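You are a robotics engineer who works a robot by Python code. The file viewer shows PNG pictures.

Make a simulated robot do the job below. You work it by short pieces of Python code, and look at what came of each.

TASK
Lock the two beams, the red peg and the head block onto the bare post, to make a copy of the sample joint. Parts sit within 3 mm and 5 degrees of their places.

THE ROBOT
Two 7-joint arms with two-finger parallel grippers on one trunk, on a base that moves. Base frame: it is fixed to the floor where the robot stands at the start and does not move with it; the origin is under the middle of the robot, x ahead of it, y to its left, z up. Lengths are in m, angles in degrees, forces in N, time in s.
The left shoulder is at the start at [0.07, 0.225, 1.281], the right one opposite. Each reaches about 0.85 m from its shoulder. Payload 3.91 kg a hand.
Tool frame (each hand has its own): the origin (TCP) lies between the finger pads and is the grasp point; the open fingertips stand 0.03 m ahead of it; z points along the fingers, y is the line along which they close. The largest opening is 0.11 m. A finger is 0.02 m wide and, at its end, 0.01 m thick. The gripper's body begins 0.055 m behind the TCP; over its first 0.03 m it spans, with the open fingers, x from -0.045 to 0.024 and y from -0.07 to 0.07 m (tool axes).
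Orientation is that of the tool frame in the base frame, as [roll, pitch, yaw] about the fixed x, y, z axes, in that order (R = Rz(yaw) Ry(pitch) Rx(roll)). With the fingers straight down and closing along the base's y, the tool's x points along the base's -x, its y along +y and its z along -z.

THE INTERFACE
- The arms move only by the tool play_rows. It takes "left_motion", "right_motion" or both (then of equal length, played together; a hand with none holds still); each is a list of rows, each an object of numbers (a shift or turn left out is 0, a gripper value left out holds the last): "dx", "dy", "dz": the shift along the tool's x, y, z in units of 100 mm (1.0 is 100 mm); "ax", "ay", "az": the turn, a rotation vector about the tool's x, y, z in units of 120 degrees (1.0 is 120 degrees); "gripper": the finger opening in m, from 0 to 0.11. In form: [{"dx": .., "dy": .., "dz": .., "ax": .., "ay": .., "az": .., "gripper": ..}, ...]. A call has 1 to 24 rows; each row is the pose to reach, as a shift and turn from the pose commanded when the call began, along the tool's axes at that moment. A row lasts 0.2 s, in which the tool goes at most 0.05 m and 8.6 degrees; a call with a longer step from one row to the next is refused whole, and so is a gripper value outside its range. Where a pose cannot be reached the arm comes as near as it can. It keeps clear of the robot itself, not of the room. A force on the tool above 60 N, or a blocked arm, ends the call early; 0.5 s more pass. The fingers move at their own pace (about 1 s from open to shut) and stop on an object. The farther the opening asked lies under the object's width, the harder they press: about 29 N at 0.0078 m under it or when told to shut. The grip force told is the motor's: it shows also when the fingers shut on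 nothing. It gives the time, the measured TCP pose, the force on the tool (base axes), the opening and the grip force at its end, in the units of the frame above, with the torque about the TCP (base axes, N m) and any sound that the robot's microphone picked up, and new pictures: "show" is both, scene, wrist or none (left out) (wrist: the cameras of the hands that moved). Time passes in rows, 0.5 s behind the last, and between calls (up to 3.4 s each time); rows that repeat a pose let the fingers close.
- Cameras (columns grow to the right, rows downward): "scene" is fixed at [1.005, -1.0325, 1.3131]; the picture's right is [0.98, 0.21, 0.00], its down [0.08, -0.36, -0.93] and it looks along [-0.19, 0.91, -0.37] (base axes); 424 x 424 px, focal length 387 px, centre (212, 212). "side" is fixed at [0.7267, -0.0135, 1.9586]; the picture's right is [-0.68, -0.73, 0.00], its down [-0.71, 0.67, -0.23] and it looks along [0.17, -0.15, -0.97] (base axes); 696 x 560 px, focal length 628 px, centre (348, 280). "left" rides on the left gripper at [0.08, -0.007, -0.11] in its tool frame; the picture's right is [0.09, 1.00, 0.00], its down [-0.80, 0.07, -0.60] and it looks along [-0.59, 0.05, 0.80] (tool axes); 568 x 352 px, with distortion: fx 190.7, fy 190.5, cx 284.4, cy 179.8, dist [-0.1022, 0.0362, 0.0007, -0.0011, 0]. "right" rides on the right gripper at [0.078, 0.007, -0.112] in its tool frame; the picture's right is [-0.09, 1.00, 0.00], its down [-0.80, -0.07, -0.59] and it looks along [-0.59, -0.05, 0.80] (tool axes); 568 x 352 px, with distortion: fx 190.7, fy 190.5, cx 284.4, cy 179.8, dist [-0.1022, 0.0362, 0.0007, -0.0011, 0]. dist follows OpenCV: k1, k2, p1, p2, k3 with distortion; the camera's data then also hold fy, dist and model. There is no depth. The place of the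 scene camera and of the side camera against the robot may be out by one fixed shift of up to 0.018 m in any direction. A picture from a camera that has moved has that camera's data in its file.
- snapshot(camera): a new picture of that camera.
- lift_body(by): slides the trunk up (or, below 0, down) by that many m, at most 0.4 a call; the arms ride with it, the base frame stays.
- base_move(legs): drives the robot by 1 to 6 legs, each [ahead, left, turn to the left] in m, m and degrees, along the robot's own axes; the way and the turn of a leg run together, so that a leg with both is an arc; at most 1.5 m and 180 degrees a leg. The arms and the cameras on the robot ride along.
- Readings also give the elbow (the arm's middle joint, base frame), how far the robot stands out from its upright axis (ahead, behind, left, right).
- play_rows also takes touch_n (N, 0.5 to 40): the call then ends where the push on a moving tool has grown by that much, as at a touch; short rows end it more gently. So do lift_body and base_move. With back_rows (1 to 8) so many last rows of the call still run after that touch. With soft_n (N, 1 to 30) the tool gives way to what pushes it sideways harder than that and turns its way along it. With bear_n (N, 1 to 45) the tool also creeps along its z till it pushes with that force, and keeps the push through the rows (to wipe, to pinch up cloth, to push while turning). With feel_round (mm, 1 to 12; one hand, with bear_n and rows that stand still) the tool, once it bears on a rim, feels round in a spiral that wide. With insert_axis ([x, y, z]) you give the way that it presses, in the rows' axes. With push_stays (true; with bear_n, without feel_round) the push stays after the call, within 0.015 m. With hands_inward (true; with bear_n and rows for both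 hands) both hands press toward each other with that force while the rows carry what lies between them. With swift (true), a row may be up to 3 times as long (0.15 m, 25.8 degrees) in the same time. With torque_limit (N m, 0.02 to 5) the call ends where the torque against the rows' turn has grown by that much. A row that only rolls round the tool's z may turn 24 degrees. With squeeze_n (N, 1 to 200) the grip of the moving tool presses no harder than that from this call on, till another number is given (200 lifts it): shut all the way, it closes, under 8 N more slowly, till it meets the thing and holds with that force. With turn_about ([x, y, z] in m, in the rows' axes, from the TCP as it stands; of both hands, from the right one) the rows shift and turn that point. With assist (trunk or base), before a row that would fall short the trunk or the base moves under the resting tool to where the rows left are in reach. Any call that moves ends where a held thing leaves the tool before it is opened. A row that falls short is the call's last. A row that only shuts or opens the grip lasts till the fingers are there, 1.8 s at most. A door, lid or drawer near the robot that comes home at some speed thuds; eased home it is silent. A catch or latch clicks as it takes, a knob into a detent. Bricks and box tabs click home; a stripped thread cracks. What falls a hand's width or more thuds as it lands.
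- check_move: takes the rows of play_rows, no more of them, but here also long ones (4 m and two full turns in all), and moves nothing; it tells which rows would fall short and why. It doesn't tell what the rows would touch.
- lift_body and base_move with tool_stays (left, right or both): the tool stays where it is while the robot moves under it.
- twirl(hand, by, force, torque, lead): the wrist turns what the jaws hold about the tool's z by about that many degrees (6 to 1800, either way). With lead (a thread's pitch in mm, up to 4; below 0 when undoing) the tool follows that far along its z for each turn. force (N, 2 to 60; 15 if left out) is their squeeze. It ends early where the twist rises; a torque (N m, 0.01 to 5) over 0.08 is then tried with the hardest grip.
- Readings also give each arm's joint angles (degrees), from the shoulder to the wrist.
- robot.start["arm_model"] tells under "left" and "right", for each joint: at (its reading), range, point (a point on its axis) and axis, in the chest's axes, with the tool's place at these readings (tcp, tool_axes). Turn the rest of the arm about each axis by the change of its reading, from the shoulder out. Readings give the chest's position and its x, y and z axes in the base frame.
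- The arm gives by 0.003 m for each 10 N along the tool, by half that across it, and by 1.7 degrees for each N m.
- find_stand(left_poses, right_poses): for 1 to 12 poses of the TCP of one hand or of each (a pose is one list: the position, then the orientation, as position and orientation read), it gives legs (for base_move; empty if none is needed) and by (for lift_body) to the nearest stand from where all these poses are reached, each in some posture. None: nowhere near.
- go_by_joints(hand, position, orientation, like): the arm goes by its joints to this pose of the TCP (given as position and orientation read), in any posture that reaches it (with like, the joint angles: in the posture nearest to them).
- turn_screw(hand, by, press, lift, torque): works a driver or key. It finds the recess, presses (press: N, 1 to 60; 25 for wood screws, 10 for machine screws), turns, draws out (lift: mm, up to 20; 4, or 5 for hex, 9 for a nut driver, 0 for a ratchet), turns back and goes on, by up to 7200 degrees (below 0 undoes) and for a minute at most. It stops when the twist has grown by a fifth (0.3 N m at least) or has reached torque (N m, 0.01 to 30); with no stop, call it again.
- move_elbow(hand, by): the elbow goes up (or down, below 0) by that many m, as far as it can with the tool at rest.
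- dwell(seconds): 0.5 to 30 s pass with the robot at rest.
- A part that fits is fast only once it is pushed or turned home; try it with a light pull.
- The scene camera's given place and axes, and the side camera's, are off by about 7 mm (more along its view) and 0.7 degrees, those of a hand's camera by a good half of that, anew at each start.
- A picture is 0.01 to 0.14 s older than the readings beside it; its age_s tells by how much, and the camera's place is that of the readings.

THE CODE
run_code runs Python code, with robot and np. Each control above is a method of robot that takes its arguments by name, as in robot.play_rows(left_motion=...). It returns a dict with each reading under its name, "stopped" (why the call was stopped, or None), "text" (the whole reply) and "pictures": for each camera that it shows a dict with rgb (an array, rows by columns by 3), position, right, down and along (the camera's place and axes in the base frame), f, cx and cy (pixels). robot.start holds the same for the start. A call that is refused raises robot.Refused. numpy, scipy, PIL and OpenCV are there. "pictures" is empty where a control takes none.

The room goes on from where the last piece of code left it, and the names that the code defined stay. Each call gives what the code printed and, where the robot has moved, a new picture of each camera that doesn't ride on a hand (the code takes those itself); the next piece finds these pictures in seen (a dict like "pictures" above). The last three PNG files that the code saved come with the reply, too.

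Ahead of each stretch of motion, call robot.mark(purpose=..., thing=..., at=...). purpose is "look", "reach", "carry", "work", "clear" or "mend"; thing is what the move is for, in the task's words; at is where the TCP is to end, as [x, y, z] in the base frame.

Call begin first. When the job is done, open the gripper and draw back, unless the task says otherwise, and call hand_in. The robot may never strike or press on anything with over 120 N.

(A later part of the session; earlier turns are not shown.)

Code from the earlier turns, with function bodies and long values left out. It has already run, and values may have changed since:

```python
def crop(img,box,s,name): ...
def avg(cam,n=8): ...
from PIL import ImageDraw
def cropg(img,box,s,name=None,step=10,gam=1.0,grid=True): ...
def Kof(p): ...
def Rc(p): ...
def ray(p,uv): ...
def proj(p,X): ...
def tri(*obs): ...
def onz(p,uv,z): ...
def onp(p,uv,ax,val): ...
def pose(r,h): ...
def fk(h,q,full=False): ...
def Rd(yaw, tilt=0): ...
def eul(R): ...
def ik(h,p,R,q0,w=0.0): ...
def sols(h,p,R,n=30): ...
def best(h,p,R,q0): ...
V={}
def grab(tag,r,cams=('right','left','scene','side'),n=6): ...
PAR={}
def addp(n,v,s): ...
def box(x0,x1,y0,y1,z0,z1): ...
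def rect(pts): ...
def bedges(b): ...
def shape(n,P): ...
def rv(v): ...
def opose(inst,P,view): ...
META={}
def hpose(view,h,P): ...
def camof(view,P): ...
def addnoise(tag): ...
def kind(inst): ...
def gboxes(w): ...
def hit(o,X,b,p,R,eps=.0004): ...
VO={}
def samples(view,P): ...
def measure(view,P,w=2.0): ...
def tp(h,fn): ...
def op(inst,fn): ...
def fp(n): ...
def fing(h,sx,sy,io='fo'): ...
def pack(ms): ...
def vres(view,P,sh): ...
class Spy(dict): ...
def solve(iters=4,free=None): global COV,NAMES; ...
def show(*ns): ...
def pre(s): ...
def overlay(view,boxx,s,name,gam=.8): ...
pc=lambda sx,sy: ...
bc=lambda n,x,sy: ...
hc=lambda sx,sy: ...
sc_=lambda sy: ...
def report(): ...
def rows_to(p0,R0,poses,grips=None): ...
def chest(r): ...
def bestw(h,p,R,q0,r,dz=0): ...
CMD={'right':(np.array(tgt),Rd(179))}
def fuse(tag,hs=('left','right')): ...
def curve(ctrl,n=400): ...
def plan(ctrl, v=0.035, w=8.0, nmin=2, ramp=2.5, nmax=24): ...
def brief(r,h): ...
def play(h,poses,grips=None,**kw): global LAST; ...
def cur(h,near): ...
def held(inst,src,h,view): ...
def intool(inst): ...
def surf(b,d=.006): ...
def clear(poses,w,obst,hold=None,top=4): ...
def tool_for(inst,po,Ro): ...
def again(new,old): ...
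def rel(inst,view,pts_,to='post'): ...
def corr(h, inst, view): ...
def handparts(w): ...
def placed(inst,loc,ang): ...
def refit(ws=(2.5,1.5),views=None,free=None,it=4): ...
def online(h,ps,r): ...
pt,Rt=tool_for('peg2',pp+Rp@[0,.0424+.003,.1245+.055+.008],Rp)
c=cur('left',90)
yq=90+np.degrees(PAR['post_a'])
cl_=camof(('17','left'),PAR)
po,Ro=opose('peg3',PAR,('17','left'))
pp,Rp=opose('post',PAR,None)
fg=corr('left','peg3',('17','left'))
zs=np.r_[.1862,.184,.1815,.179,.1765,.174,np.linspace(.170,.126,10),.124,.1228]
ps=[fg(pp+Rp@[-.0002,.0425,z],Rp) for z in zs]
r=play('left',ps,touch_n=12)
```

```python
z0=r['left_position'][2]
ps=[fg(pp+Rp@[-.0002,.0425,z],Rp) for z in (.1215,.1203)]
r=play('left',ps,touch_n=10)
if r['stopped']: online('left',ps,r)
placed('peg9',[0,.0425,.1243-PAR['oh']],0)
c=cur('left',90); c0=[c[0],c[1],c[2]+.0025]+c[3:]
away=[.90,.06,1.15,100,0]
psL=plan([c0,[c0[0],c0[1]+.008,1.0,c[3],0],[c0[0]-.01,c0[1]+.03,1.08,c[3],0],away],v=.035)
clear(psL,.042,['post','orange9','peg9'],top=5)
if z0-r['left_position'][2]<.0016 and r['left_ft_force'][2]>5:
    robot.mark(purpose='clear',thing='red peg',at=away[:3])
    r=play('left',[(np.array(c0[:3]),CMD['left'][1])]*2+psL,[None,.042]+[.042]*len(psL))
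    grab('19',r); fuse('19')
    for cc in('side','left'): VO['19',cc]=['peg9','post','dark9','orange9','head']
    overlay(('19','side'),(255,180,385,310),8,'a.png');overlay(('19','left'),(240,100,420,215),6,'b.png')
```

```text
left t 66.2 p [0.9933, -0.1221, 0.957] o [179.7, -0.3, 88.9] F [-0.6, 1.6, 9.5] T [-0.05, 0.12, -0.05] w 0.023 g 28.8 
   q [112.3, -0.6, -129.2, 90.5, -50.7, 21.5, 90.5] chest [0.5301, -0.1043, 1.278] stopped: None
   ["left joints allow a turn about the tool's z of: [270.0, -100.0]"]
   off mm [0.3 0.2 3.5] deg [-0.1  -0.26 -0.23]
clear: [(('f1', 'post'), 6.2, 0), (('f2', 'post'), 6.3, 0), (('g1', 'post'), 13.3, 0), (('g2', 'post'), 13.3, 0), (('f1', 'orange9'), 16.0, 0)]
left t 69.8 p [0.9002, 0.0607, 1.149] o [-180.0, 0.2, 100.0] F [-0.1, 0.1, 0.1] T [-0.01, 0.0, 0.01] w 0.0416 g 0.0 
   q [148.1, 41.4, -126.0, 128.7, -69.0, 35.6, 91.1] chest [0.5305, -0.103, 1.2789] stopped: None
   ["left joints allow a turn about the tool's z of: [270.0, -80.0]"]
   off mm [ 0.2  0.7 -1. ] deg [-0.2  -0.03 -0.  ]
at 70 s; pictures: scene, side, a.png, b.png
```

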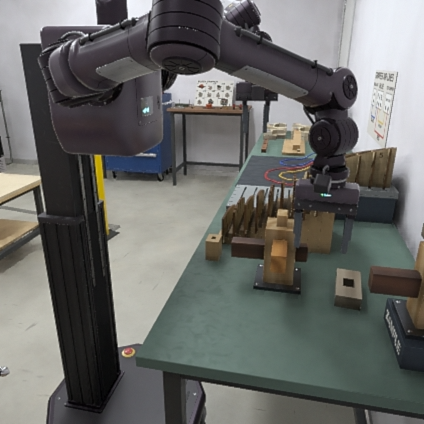

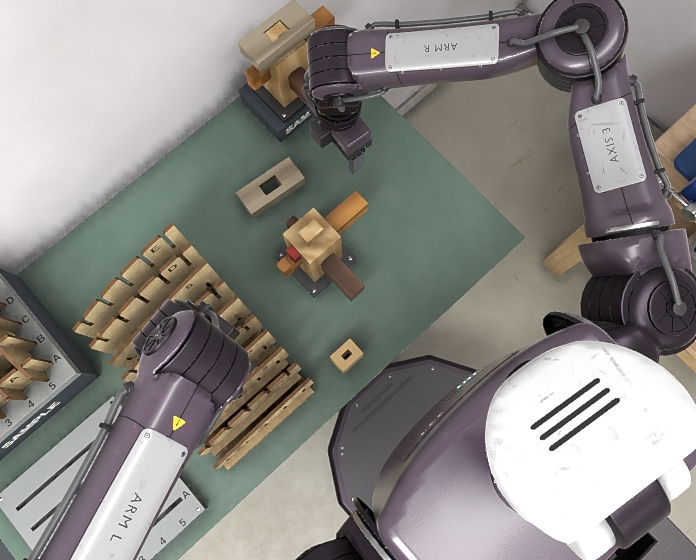

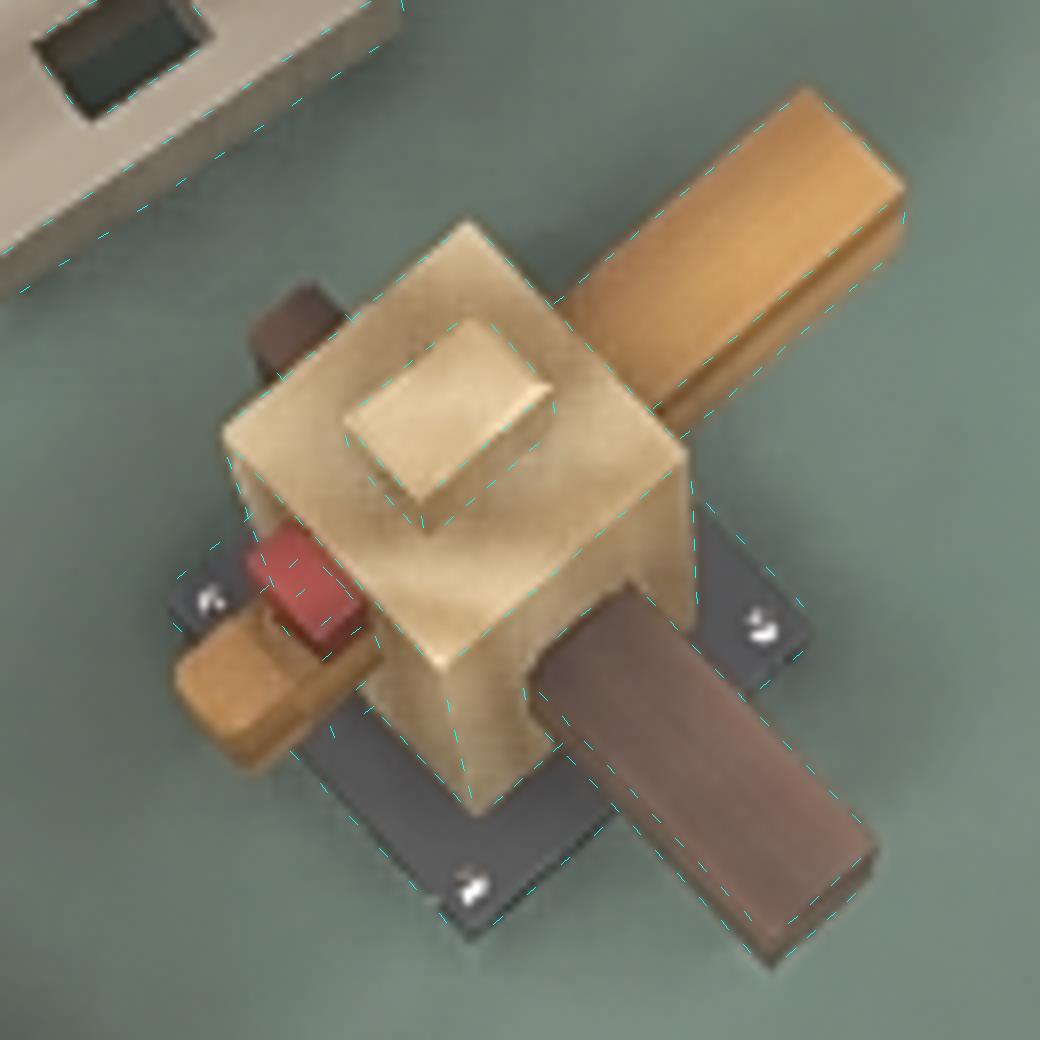

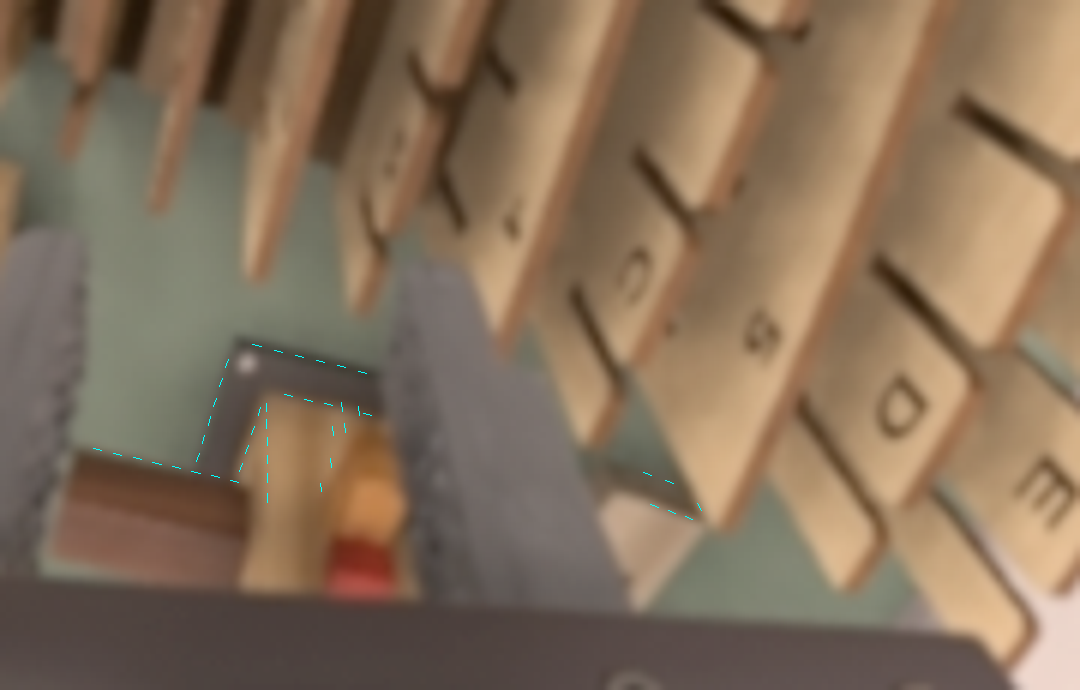

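```python
placed('peg9',[0,.0425,.1243],0); del VO['19','left']
refit((1.5,),views=[('19','side')]); rel('peg9',None,[(0,0,0),(0,0,PAR['gh'])])
CMD['right']=V['19','right']['hands']['right']; c=cur('right',270); print(c)
ph_,Rh_=opose('head',PAR,None); yh=270+np.degrees(PAR['head_a']); GH=ph_+[0,0,.036]; print(GH,yh)
ps=plan([c,[1.13,-.225,.985,yh,0],[GH[0],GH[1],.94,yh,0],[GH[0],GH[1],.89,yh,0],[*GH,yh,0]],v=.028,ramp=3.5)
print(len(ps)); clear(ps,.078,['post','dark9','orange9','samp','head'],top=7)
ck=robot.check_move(right_motion=rows_to(*CMD['right'],ps))['text']; print(ck)
if ck.startswith('every'):
    robot.mark(purpose='reach',thing='head block',at=[float(x) for x in GH])
    r=play('right',ps)
    grab('20',r,('right','scene','side')); fuse('20'); VO['20','right']=['head','post','dark9','orange9']
    refit((2,1.25),views=[('20','right')])
    p,R=hpose(('20','right'),'right',PAR); po,Ro=opose('head',PAR,None); print('tcp in head',1000*Ro.T@(p-po),eul(Ro.T@R))
    overlay(('20','right'),(150,0,420,220),4,'a.png')
```

```text
cost 440.4
peg9 in post [array([ -0.5 ,  42.47, 124.2 ]), array([ -0.53,  42.47, 146.77])] [-0.   -0.06  0.  ]
[np.float64(1.0691577632768925), np.float64(-0.30781997355431495), np.float64(0.9900497376424294), np.float64(263.7224421519652), np.float64(0.13872977332146755)]
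[ 1.1531 -0.2006  0.8358] 263.3884760504965
12
clear: [(('f2', 'head'), 12.0, 9), (('f1', 'head'), 12.0, 11), (('g1', 'head'), 12.2, 11), (('g2', 'head'), 12.2, 11), (('cam', 'samp'), 27.3, 11), (('f1', 'orange9'), 39.5, 0), (('body', 'dark9'), 39.9, 11)]
every row is in reach
right t 72.7 p [1.157, -0.1991, 0.8355] o [-180.0, 0.0, -96.6] F [0.6, -0.5, 0.9] T [-0.01, 0.0, 0.01] w 0.0775 g 0.0 
   q [77.6, -10.1, -137.0, 19.5, -58.0, 35.2, 51.4] chest [0.5309, -0.1018, 1.2781] stopped: None
   ["right joints allow a turn about the tool's z of: [120.0, -230.0]"]
   off mm [ 3.9  1.5 -0.3] deg [-0.   -0.    0.01]
cost 453.7
tcp in head [ 3.2413  2.163  35.127 ] [np.float64(-179.95820454592004), np.float64(0.030915864251770307), np.float64(-89.97093351904668)]
at 73 s; pictures: scene, side, a.png
```

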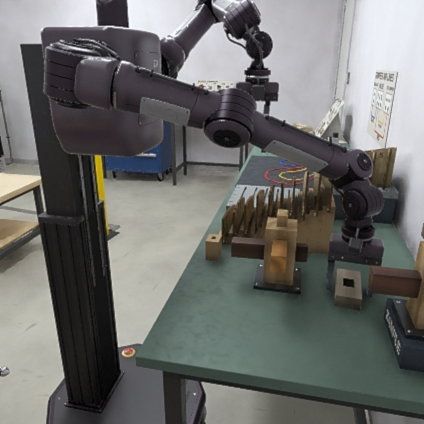

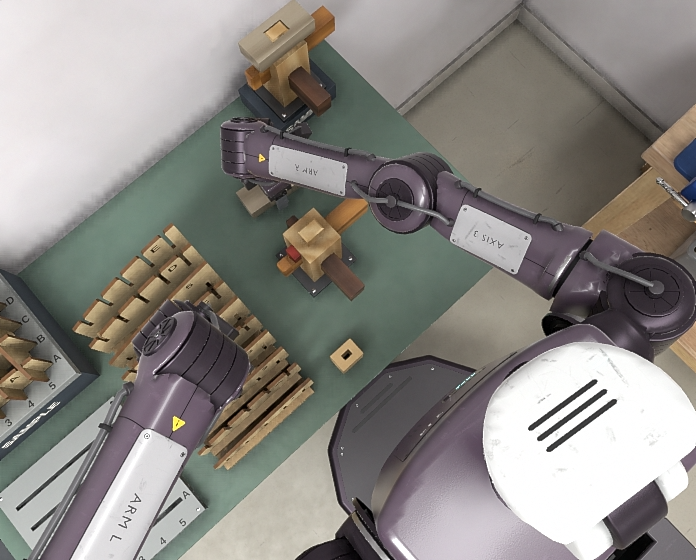

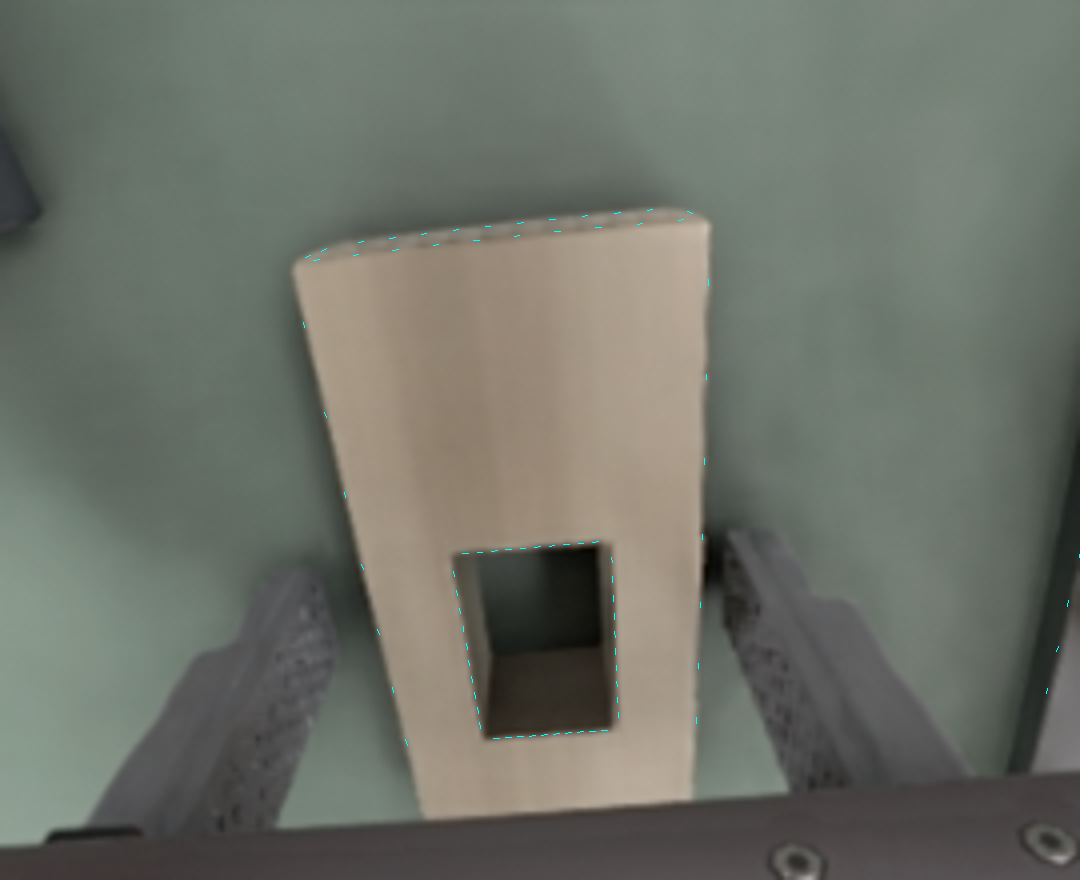

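```python
CMD['right']=(p,CMD['right'][1])
g=(po+[0,0,.0355],CMD['right'][1])
r=play('right',[g,g],[None,0.0])
grab('21',r,('right',)); fuse('21'); held('head1','head','right',('21','right'))
h,t,Rh=META['head1_hand']; print(t); t=t.copy(); t[1]=0; META['head1_hand']=(h,t,Rh)
VO['21','right']=['head1','post','dark9','orange9']
refit((2,1.25),views=[('21','right')]); print(intool('head1'))
pp,Rp=opose('post',PAR,None)
pt,Rt=tool_for('head1',pp+[0,0,.179+.010],Rp); print(pt,eul(Rt))
HOME_H=tool_for('head1',pp+[0,0,.149],Rp)[0]
c=cur('right',270); yq=eul(Rt)[2]+360
ps=plan([c,[c[0]-.002,c[1],.93,c[3],0],[1.135,-.195,1.05,c[3]+2,0],[1.01,-.173,1.065,yq,0],[pt[0],pt[1],1.05,yq,0],[*pt,yq,0]],v=.026,ramp=3)
print(len(ps)); clear(ps,.054,['post','dark9','orange9','samp','peg9'],'head1'); clear(ps[:-3],.054,['post'],'head1',1)
if .051<r['right_grip_width']<.056:
    robot.mark(purpose='carry',thing='head block',at=[float(x) for x in HOME_H])
    r=play('right',ps)
    grab('22',r); fuse('22'); again('head2','head1')
    for cc in('right','scene'): VO['22',cc]=['head2','post','dark9','orange9','peg9']
    refit((2,1.25),views=[k for k in VO if k[0]=='22']); show(*pre('head2'),*pre('n22r'),'tx','ty','hhx','hhy'); rel('head2',('22','right'),[(0,0,0)])
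    overlay(('22','right'),(150,0,450,220),4,'a.png'); overlay(('22','scene'),(245,160,325,250),11,'b.png',gam=.7)
```

```text
right t 74.8 p [1.1519, -0.202, 0.8368] o [180.0, 0.0, -97.2] F [-0.5, 0.8, 0.4] T [-0.02, 0.04, -0.02] w 0.0532 g 28.6 
   q [79.1, -6.7, -130.8, 24.8, -60.1, 29.1, 50.0] chest [0.5311, -0.1021, 1.278] stopped: None
   ["right joints allow a turn about the tool's z of: [130.0, -240.0]"]
   off mm [-1.1 -1.4  1.4] deg [ 0.    0.   -0.59]
[-0.0023 -0.0015  0.0367]
cost 465.8
(array([-0.0014, -0.    ,  0.0367]), array([[-0.0063, -0.9999, -0.0095],
       [-1.    ,  0.0063, -0.0003],
       [ 0.0004,  0.0095, -1.    ]]))
[ 0.9928 -0.1732  1.0256] [np.float64(-179.98303857911674), np.float64(0.5469192745280856), np.float64(-91.14548494853703)]
16
clear: [(('held', 'post'), 12.4, 15), (('f2', 'post'), 24.5, 15), (('f1', 'post'), 24.6, 15), (('cam', 'samp'), 27.3, 0)]
clear: [(('held', 'post'), 44.8, 12)]
right t 78.9 p [0.9903, -0.1744, 1.0268] o [-180.0, 0.0, -91.7] F [0.3, -0.4, -0.6] T [-0.03, 0.0, -0.01] w 0.0532 g 28.8 
   q [112.6, 20.8, -115.3, 100.9, -69.4, 17.3, 79.6] chest [0.5305, -0.1023, 1.2779] stopped: None
   ["right joints allow a turn about the tool's z of: [90.0, -270.0]"]
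   off mm [-2.5 -1.2  1.2] deg [-0.   -0.   -0.55]
cost 489.0
head2_t0=0.01(0.23)  head2_r0=-0.20(0.71)  head2_t1=-0.01(0.36)  head2_r1=-0.46(0.35)  head2_t2=-0.25(0.50)  head2_r2=0.04(0.22)  n22rightt0=0.44(0.31)  n22rightr0=0.23(1.63)  n22rightt1=-0.23(0.37)  n22rightr1=-0.61(1.63)  n22rightt2=-0.20(0.43)  n22rightr2=0.12(1.64)  tx=11.72(0.09)  ty=18.14(0.09)  hhx=12.64(0.05)  hhy=18.67(0.09)
head2 in post [array([ -2.57,  -1.92, 190.67])] [ 0.    0.1  -0.58]
at 79 s; pictures: scene, side, a.png, b.png
```

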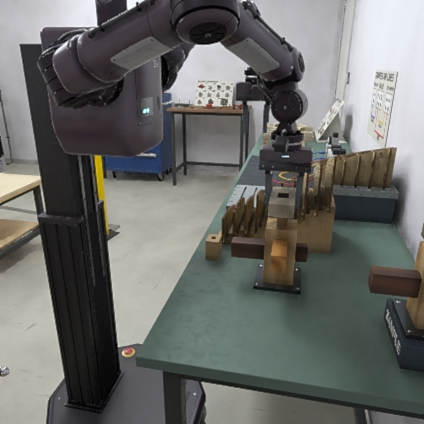

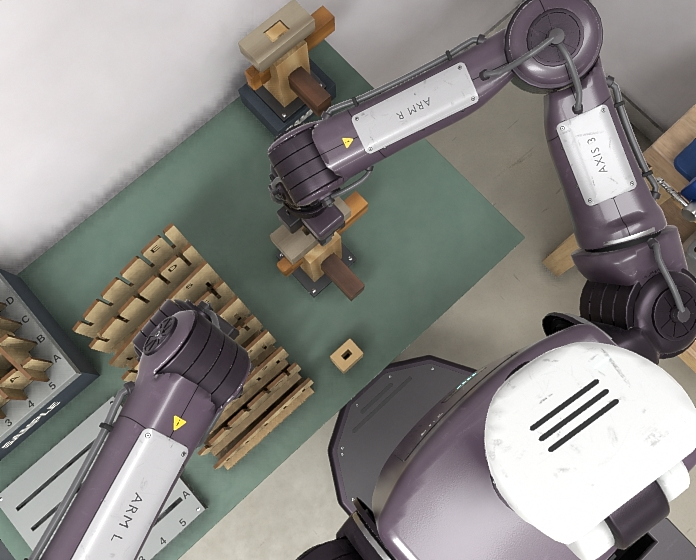

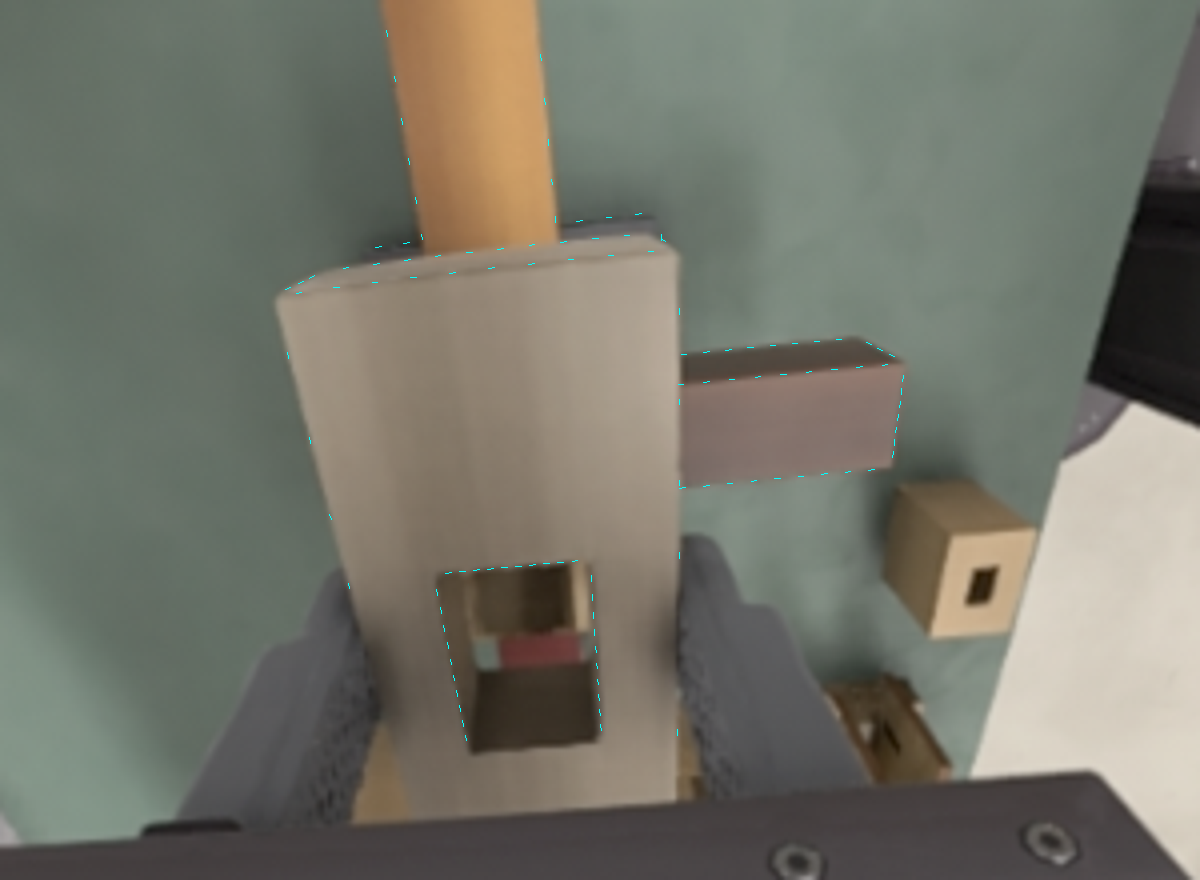

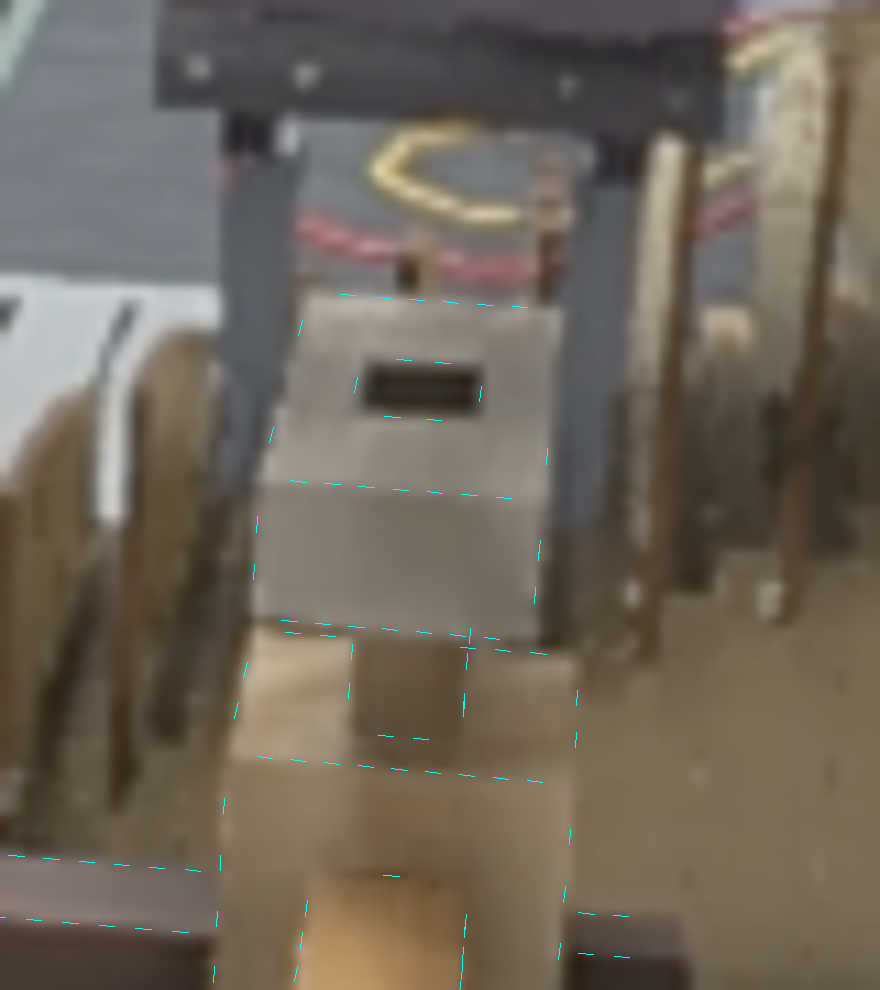

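```python
pp,Rp=opose('post',PAR,None)
fh=corr('right','head2',('22','right'))
ps=[fh(pp+Rp@q,Rp) for q in ([-.0012,-.0009,.188],[0,0,.1845],[0,0,.1815])]
r=play('right',ps)
grab('23',r,('right','scene')); fuse('23'); again('head3','head2')
for cc in('right','scene'): VO['23',cc]=['head3','post','dark9','orange9','peg9','hold']
refit((2,1.25),views=[k for k in VO if k[0]=='23']); show(*pre('head3'),*pre('n23r')); rel('head3',('23','right'),[(0,0,0)])
overlay(('23','right'),(150,0,450,220),4,'a.png')
```

```text
right t 79.8 p [0.9925, -0.1735, 1.0184] o [180.0, 0.0, -90.9] F [0.3, 0.1, -0.1] T [-0.03, -0.02, -0.01] w 0.0532 g 28.7 
   q [111.6, 20.2, -115.9, 100.0, -68.7, 16.7, 78.5] chest [0.5305, -0.1022, 1.2779] stopped: None
   ["right joints allow a turn about the tool's z of: [100.0, -260.0]"]
   off mm [-2.8 -2.2  2. ] deg [ 0.    0.1  -0.33]
cost 516.3
head3_t0=-0.00(0.23)  head3_r0=-0.12(0.70)  head3_t1=0.05(0.36)  head3_r1=0.09(0.36)  head3_t2=0.05(0.50)  head3_r2=0.05(0.22)  n23rightt0=-0.05(0.28)  n23rightr0=0.57(1.56)  n23rightt1=0.02(0.35)  n23rightr1=0.00(1.49)  n23rightt2=-0.06(0.39)  n23rightr2=-0.77(1.41)
head3 in post [array([ -0.44,  -0.6 , 181.75])] [-0.16  0.35  0.19]
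at 80 s; pictures: scene, side, a.png
```

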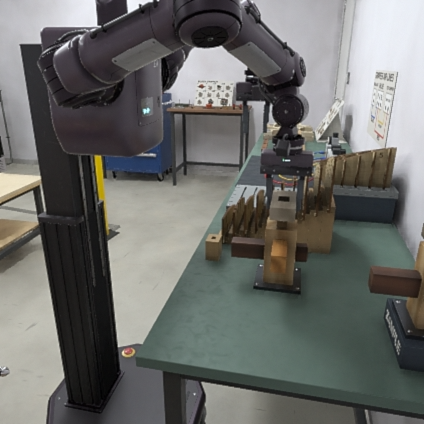

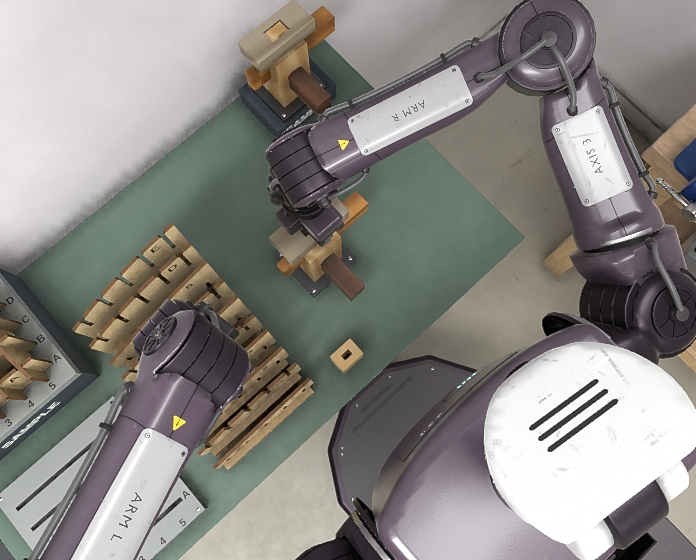

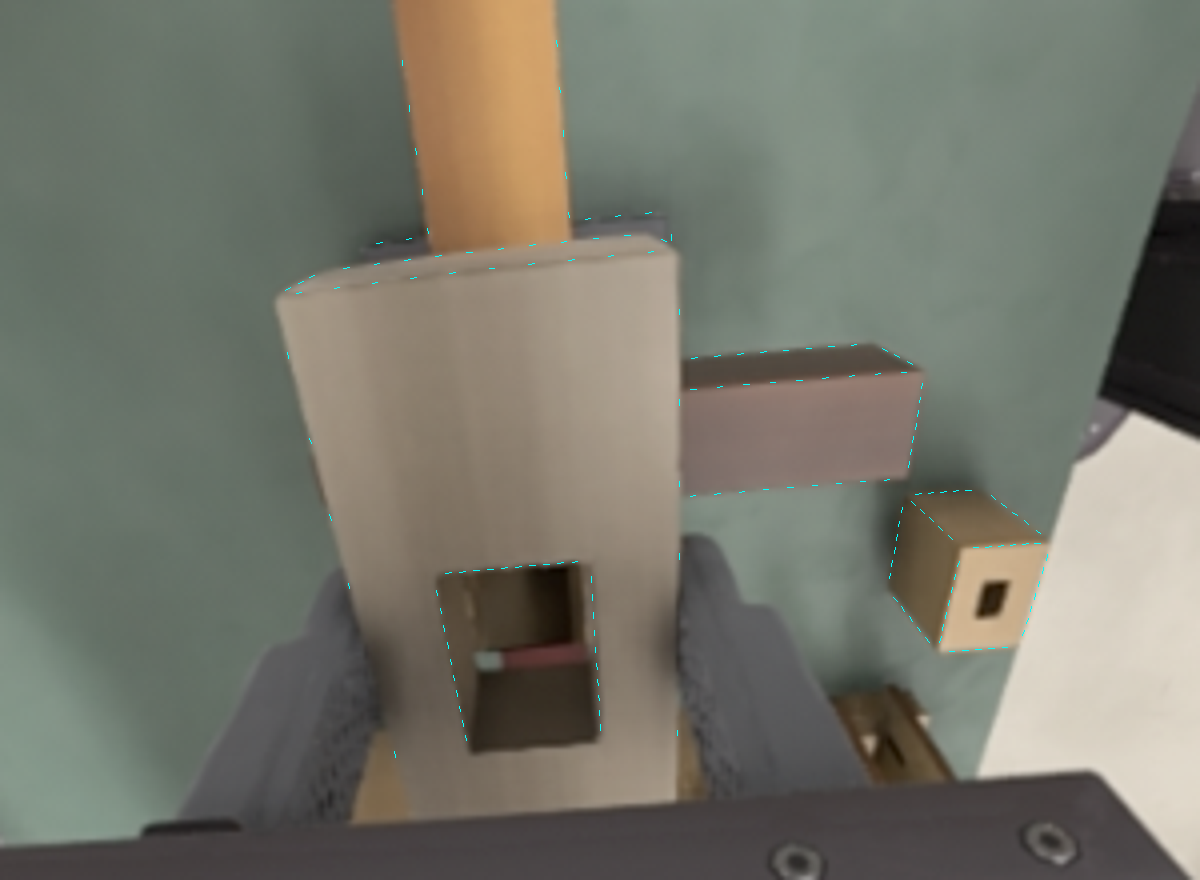

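```python
pp,Rp=opose('post',PAR,None)
fh=corr('right','head3',('23','right'))
zs=np.r_[.180,.178,.176,.174,np.linspace(.171,.151,6),.149,.1475,.1462]
ps=[fh(pp+[0,0,z],Rp) for z in zs]
robot.mark(purpose='work',thing='head block',at=[float(x) for x in HOME_H])
r=play('right',ps,touch_n=14)
if r['stopped']: online('right',ps,r)
grab('24',r); fuse('24'); again('head4','head3')
for cc in('right','scene'): VO['24',cc]=['head4','post','dark9','orange9','peg9','hold']
refit((2,1.25),views=[k for k in VO if k[0]=='24']); show(*pre('head4'),'ph'); rel('head4',('24','right'),[(0,0,0)])
overlay(('24','right'),(150,0,450,220),4,'a.png'); cropg(V['24','scene']['rgb'],(225,175,325,295),9,'b.png',gam=.7,grid=False)
```

```text
right t 81.6 p [0.9933, -0.173, 1.0137] o [-179.5, 0.0, -90.9] F [-0.8, -0.1, -1.1] T [-0.04, 0.0, 0.01] w 0.0532 g 28.8 
   q [110.8, 20.1, -115.9, 100.0, -68.4, 15.4, 78.6] chest [0.5292, -0.1021, 1.277] stopped: stopped in row 7 (right hand): the force on the tool changed by as much as was asked; the commanded pose now lies on the row's line, as far along as the tool got
   ["right joints allow a turn about the tool's z of: [100.0, -260.0]", "stopped in row 7 (right hand): the force on the tool changed by as much as was asked; the commanded pose now lies on the row's line, as far along as the tool got"]
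   off mm [-2.3 -2.2 32.8] deg [-0.16 -0.05 -0.15]
cost 542.1
head4_t0=0.00(0.23)  head4_r0=-0.10(0.71)  head4_t1=-0.02(0.36)  head4_r1=0.49(0.39)  head4_t2=0.39(0.51)  head4_r2=0.10(0.25)  ph=149.10(0.25)
head4 in post [array([  0.09,  -0.58, 175.92])] [-0.59  0.02  0.05]
at 82 s; pictures: scene, side, a.png, b.png
```

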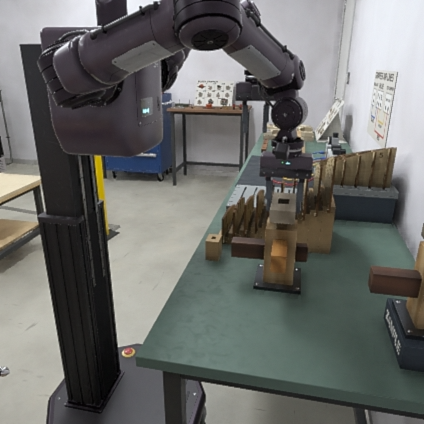

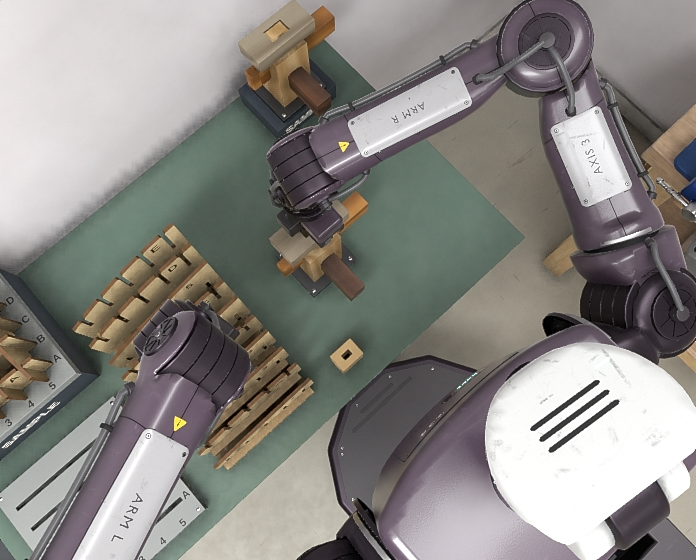

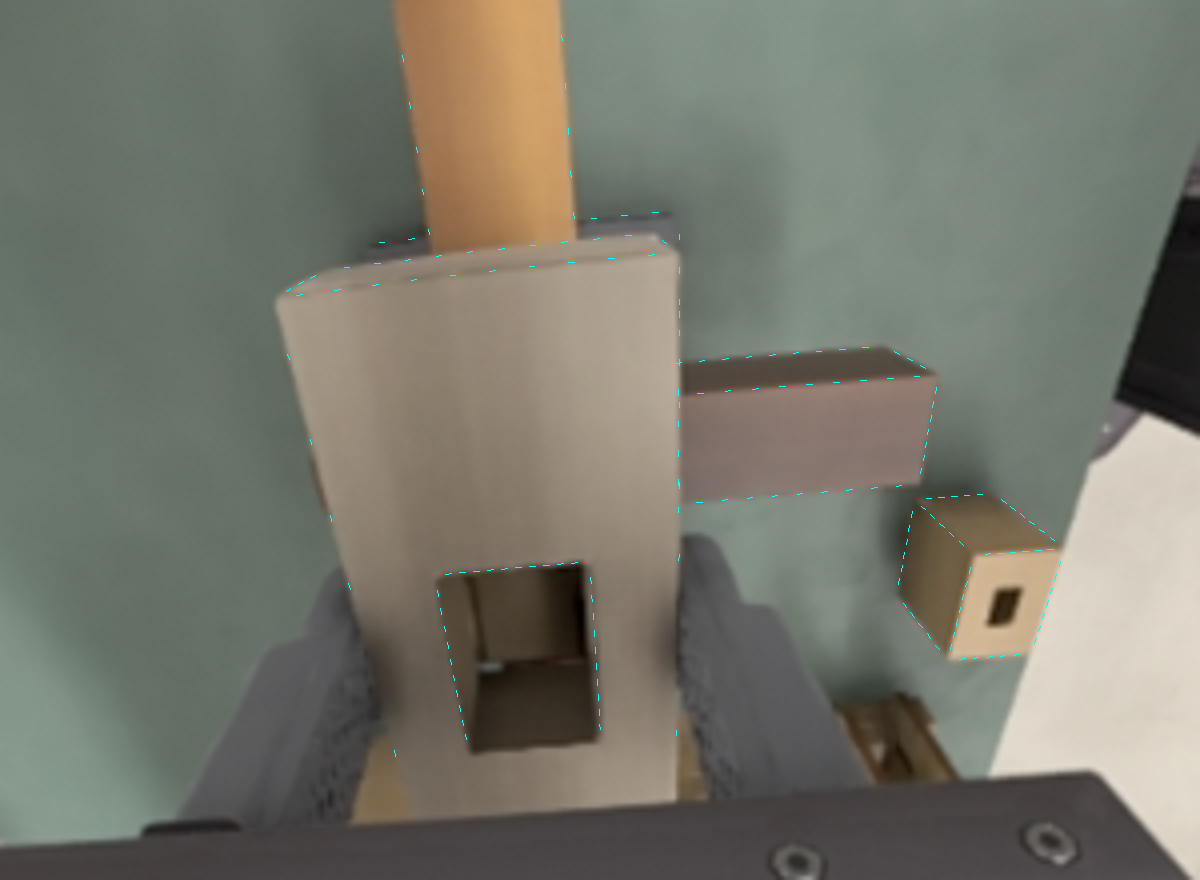

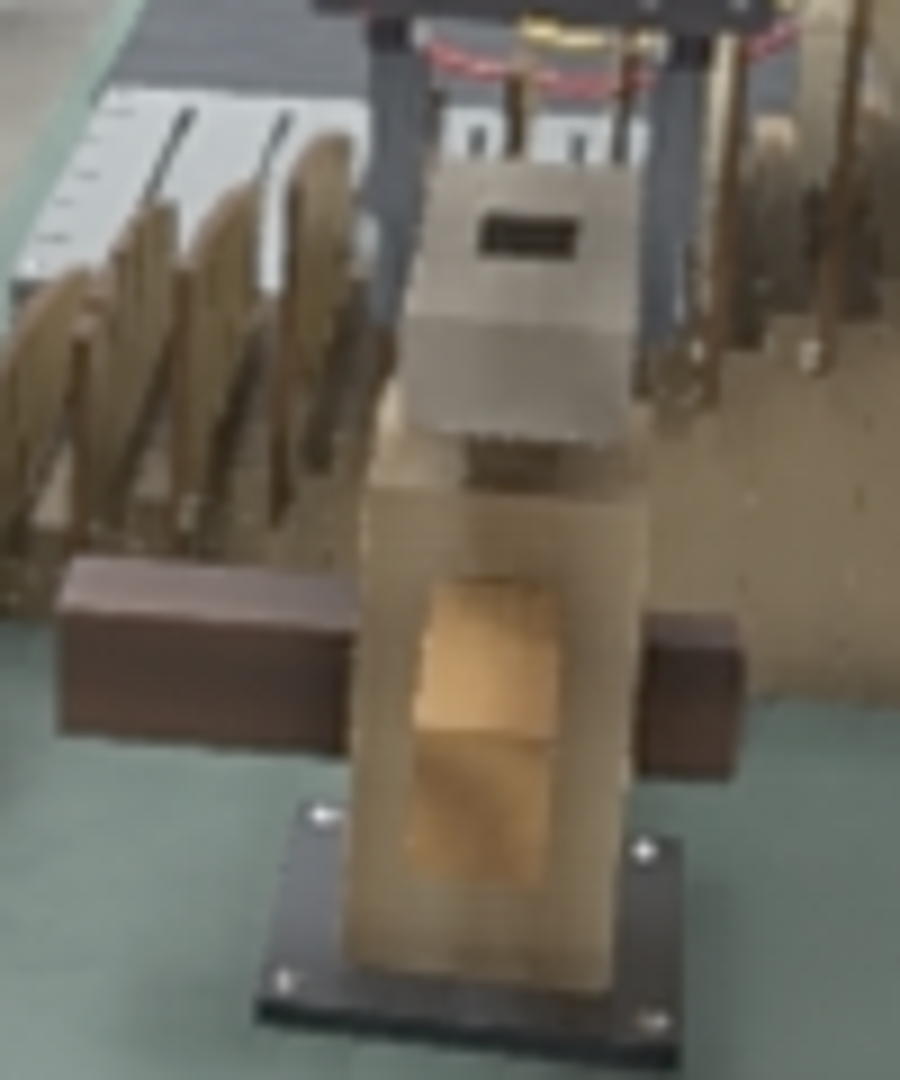

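```python
V['24','right']['rgb']=avg('right',16)['rgb']
bx=(250,135,310,195); s=16
im=cropg(V['24','right']['rgb'],bx,s,gam=.5,grid=False); d=ImageDraw.Draw(im)
cam=camof(('24','right'),PAR); po,Ro=opose('head4',PAR,('24','right')); pp,Rp=opose('post',PAR,None)
def drawr(P4,col):
    u=(proj(cam,np.array(P4))-bx[:2])*s
    for a in u: d.ellipse([a[0]-3,a[1]-3,a[0]+3,a[1]+3],fill=col)
    for i in range(4):
        for t in np.linspace(0,1,14):
            a=u[i]*(1-t)+u[(i+1)%4]*t; d.ellipse([a[0]-1,a[1]-1,a[0]+1,a[1]+1],fill=col)
sq=[(-1,-1),(1,-1),(1,1),(-1,1)]
# tenon's top from the two close views
c6=camof(('6','right'),PAR)
for z in (.176,.177): print(z,[(1000*Rp.T@(onz(c6,(100+u/3.5,v/3.5),pp[2]+z)-pp)).round(1) for u,v in [(103,408),(878,333)]])
for z in (.178,.179,.180): print(z,[(1000*Rp.T@(onz(c6,(100+u/3.5,v/3.5),pp[2]+z)-pp)).round(1) for u,v in [(141,477),(833,411)]])
drawr([po+Ro@[a*PAR['hhx'],b*PAR['hhy'],-.001] for a,b in sq],(0,255,255))
drawr([pp+Rp@[a*.0098,b*.0158,.179] for a,b in sq],(255,255,0))
im.save('a.png'); show('tx','ty','th','hhx','hhy','hh')
overlay(('7','right'),(100,0,470,220),3.5,'b.png')
overlay(('24','side'),(255,180,385,310),8,'c.png') if VO.setdefault(('24','side'),['head4','post','dark9','orange9','peg9']) else None
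```

```text
0.176 [array([ 12.1,  18.9, 176. ]), array([ 11.9, -18.6, 176. ])]
0.177 [array([ 12.3,  18. , 177. ]), array([ 12.2, -18.2, 177. ])]
0.178 [array([  9.1,  17.1, 178. ]), array([  9.2, -16.2, 178. ])]
0.179 [array([  9.5,  16.3, 179. ]), array([  9.5, -16. , 179. ])]
0.18 [array([  9.9,  15.4, 180. ]), array([  9.9, -15.7, 180. ])]
tx=11.72(0.09)  ty=18.14(0.09)  th=27.44(0.24)  hhx=12.64(0.05)  hhy=18.65(0.09)  hh=29.03(0.18)
at 82 s; pictures: a.png, b.png, c.png
```

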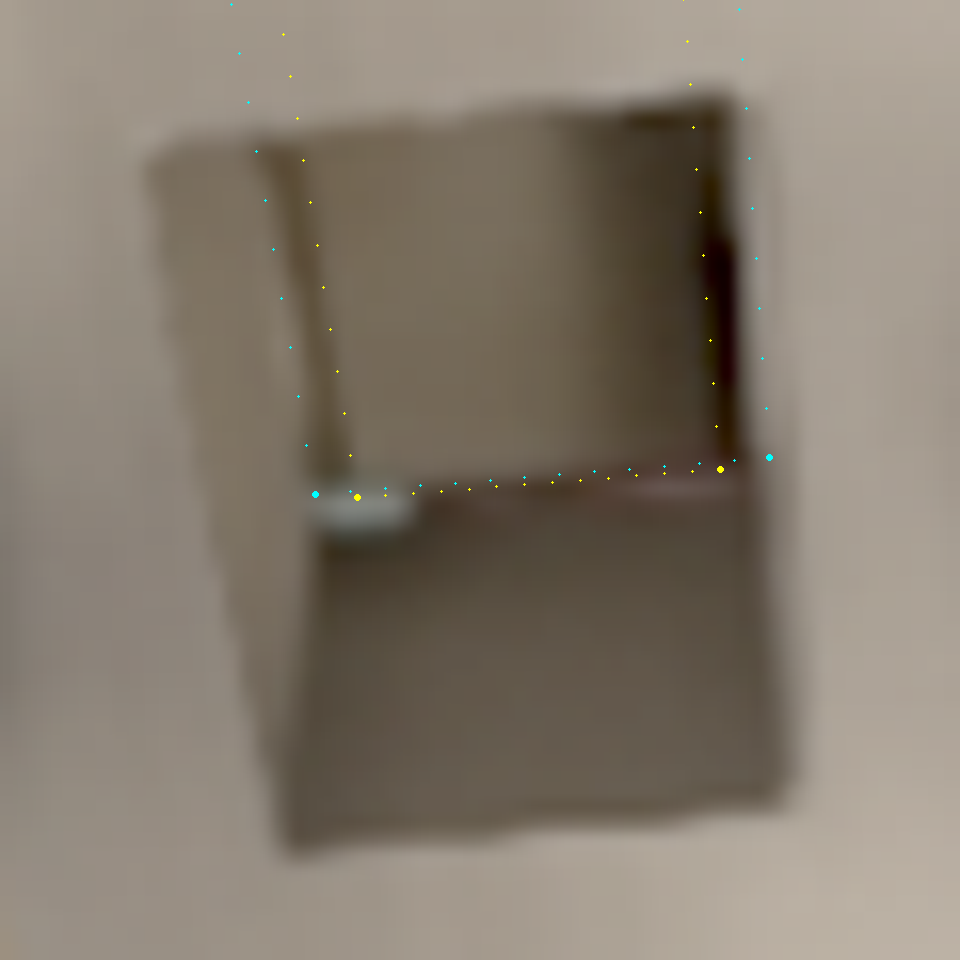

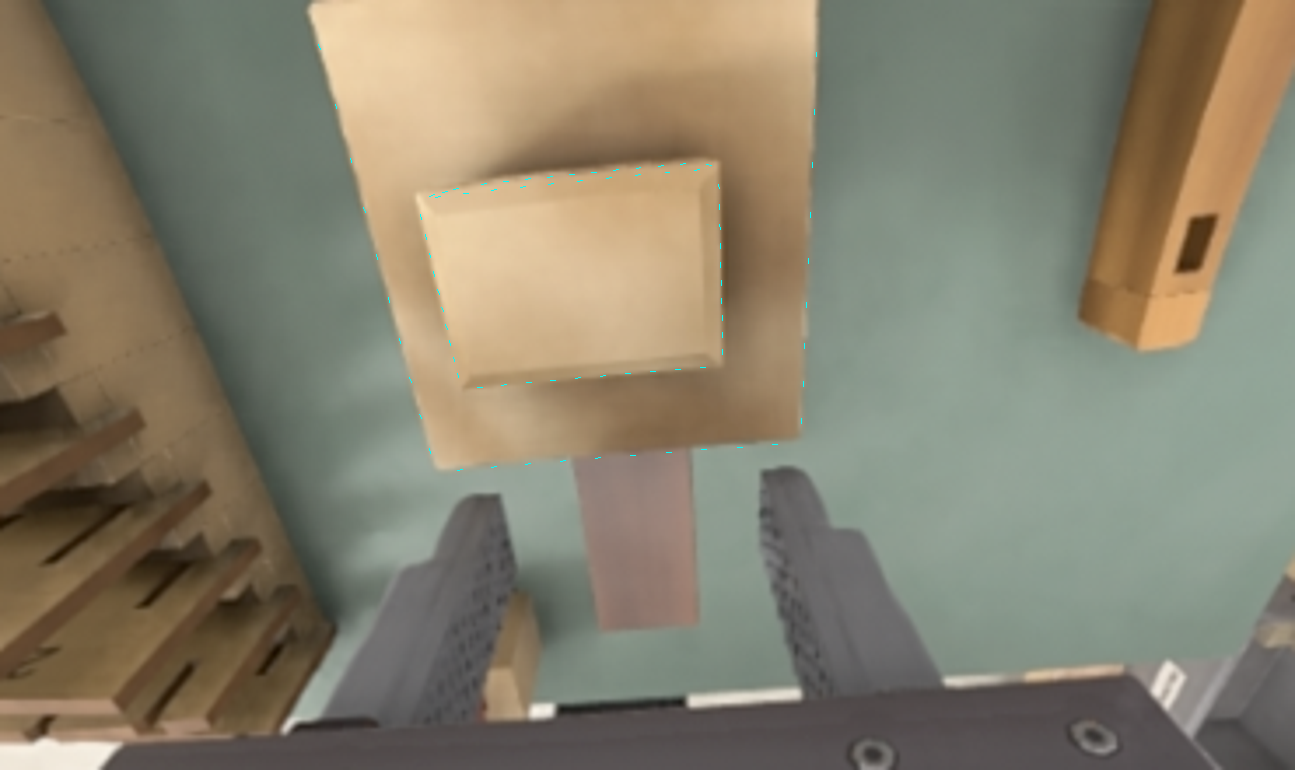

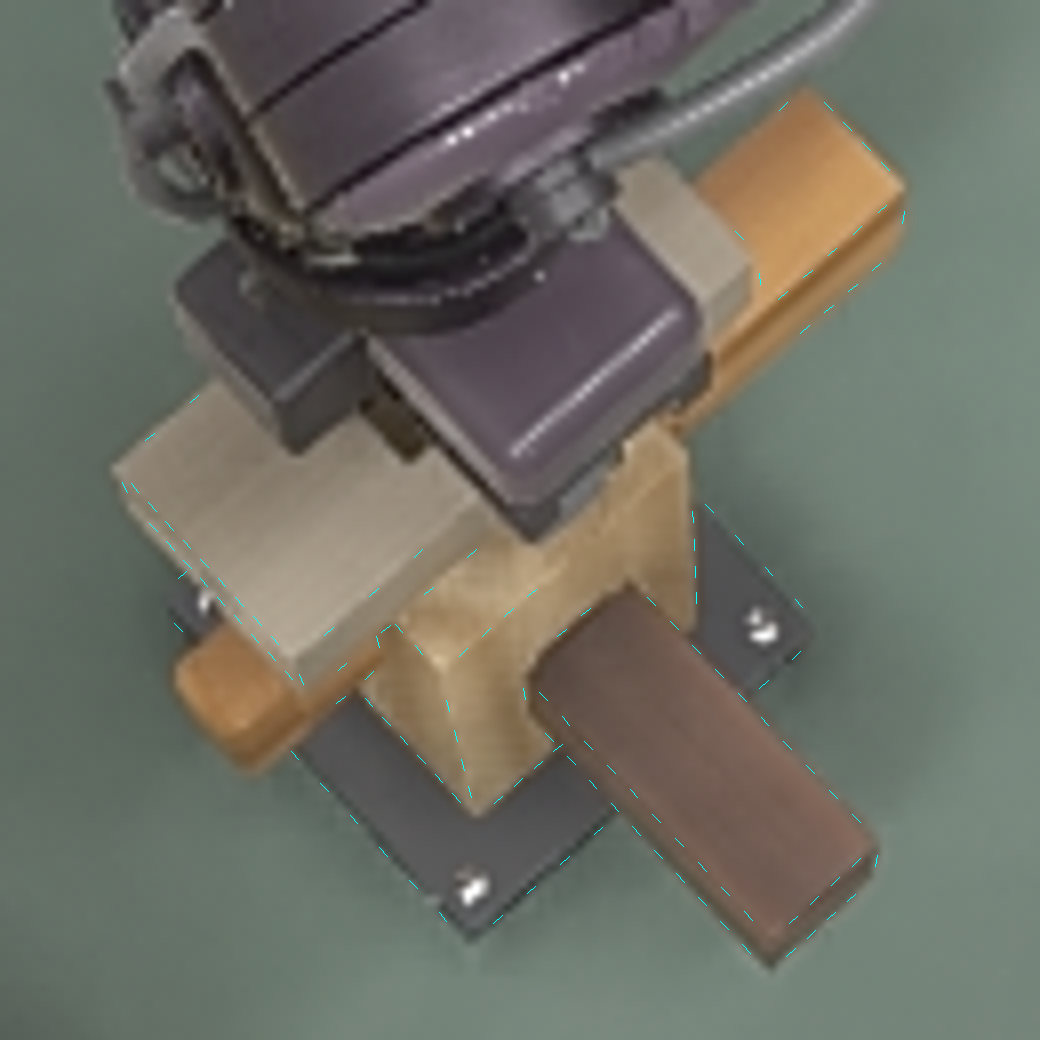

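```python
addp('head4_r1',0,.004)
refit((1.25,1.25),views=[k for k in VO if k[0]=='24']); show(*pre('head4'),*pre('n24r'),*pre('post')); rel('head4',('24','right'),[(0,0,0)])
print(intool('head4'),intool('head3'),intool('head1'))
# direct: tenon's far top edge as seen now against the post model
cam=camof(('24','right'),PAR); pp,Rp=opose('post',PAR,None); po,Ro=opose('head4',PAR,('24','right'))
for uv in [(250+357/16,135+482/16),(250+720/16,135+465/16),(250+297/16,135+160/16),(250+700/16,135+260/16)]:
    X=onz(cam,uv,pp[2]+.179); print((1000*Rp.T@(X-pp)).round(1),(1000*Ro.T@(X-po)).round(1))
print(CMD['right'][0],r['right_position'],ps[0][0])
```

```text
cost 548.1
head4_t0=-0.05(0.22)  head4_r0=0.04(0.68)  head4_t1=-0.07(0.35)  head4_r1=0.07(0.20)  head4_t2=0.07(0.46)  head4_r2=0.11(0.23)  n24rightt0=0.08(0.25)  n24rightr0=0.70(1.55)  n24rightt1=0.10(0.33)  n24rightr1=0.63(1.39)  n24rightt2=-0.38(0.38)  n24rightr2=-0.35(1.34)  post_x=992.84(0.16)  post_y=-171.47(0.17)  post_a=-0.77(0.09)
head4 in post [array([  0.17,  -0.5 , 176.24])] [-0.18 -0.11  0.04]
(array([-0.0014, -0.    ,  0.0366]), array([[-0.0028, -1.    , -0.0043],
       [-1.    ,  0.0028, -0.0053],
       [ 0.0053,  0.0043, -1.    ]])) (array([-0.0014,  0.    ,  0.0365]), array([[-0.0046, -1.    , -0.0022],
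       [-1.    ,  0.0046, -0.0061],
       [ 0.0061,  0.0022, -1.    ]])) (array([-0.0014, -0.0001,  0.0369]), array([[-0.0062, -0.9999, -0.0084],
       [-1.    ,  0.0062, -0.0004],
       [ 0.0005,  0.0084, -1.    ]]))
[  9.7  14.8 179. ] [ 9.6 15.3  2.8]
[ -9.8  15.6 179. ] [-9.9 16.1  2.8]
[ 10.2  -4.5 179. ] [10.  -4.   2.7]
[ -9.6   3.1 179. ] [-9.7  3.6  2.8]
[ 0.9956 -0.1708  1.0137] [0.9933, -0.173, 1.0137] [ 0.9956 -0.1708  1.0147]
at 82 s; pictures: none, as the robot has not moved
```

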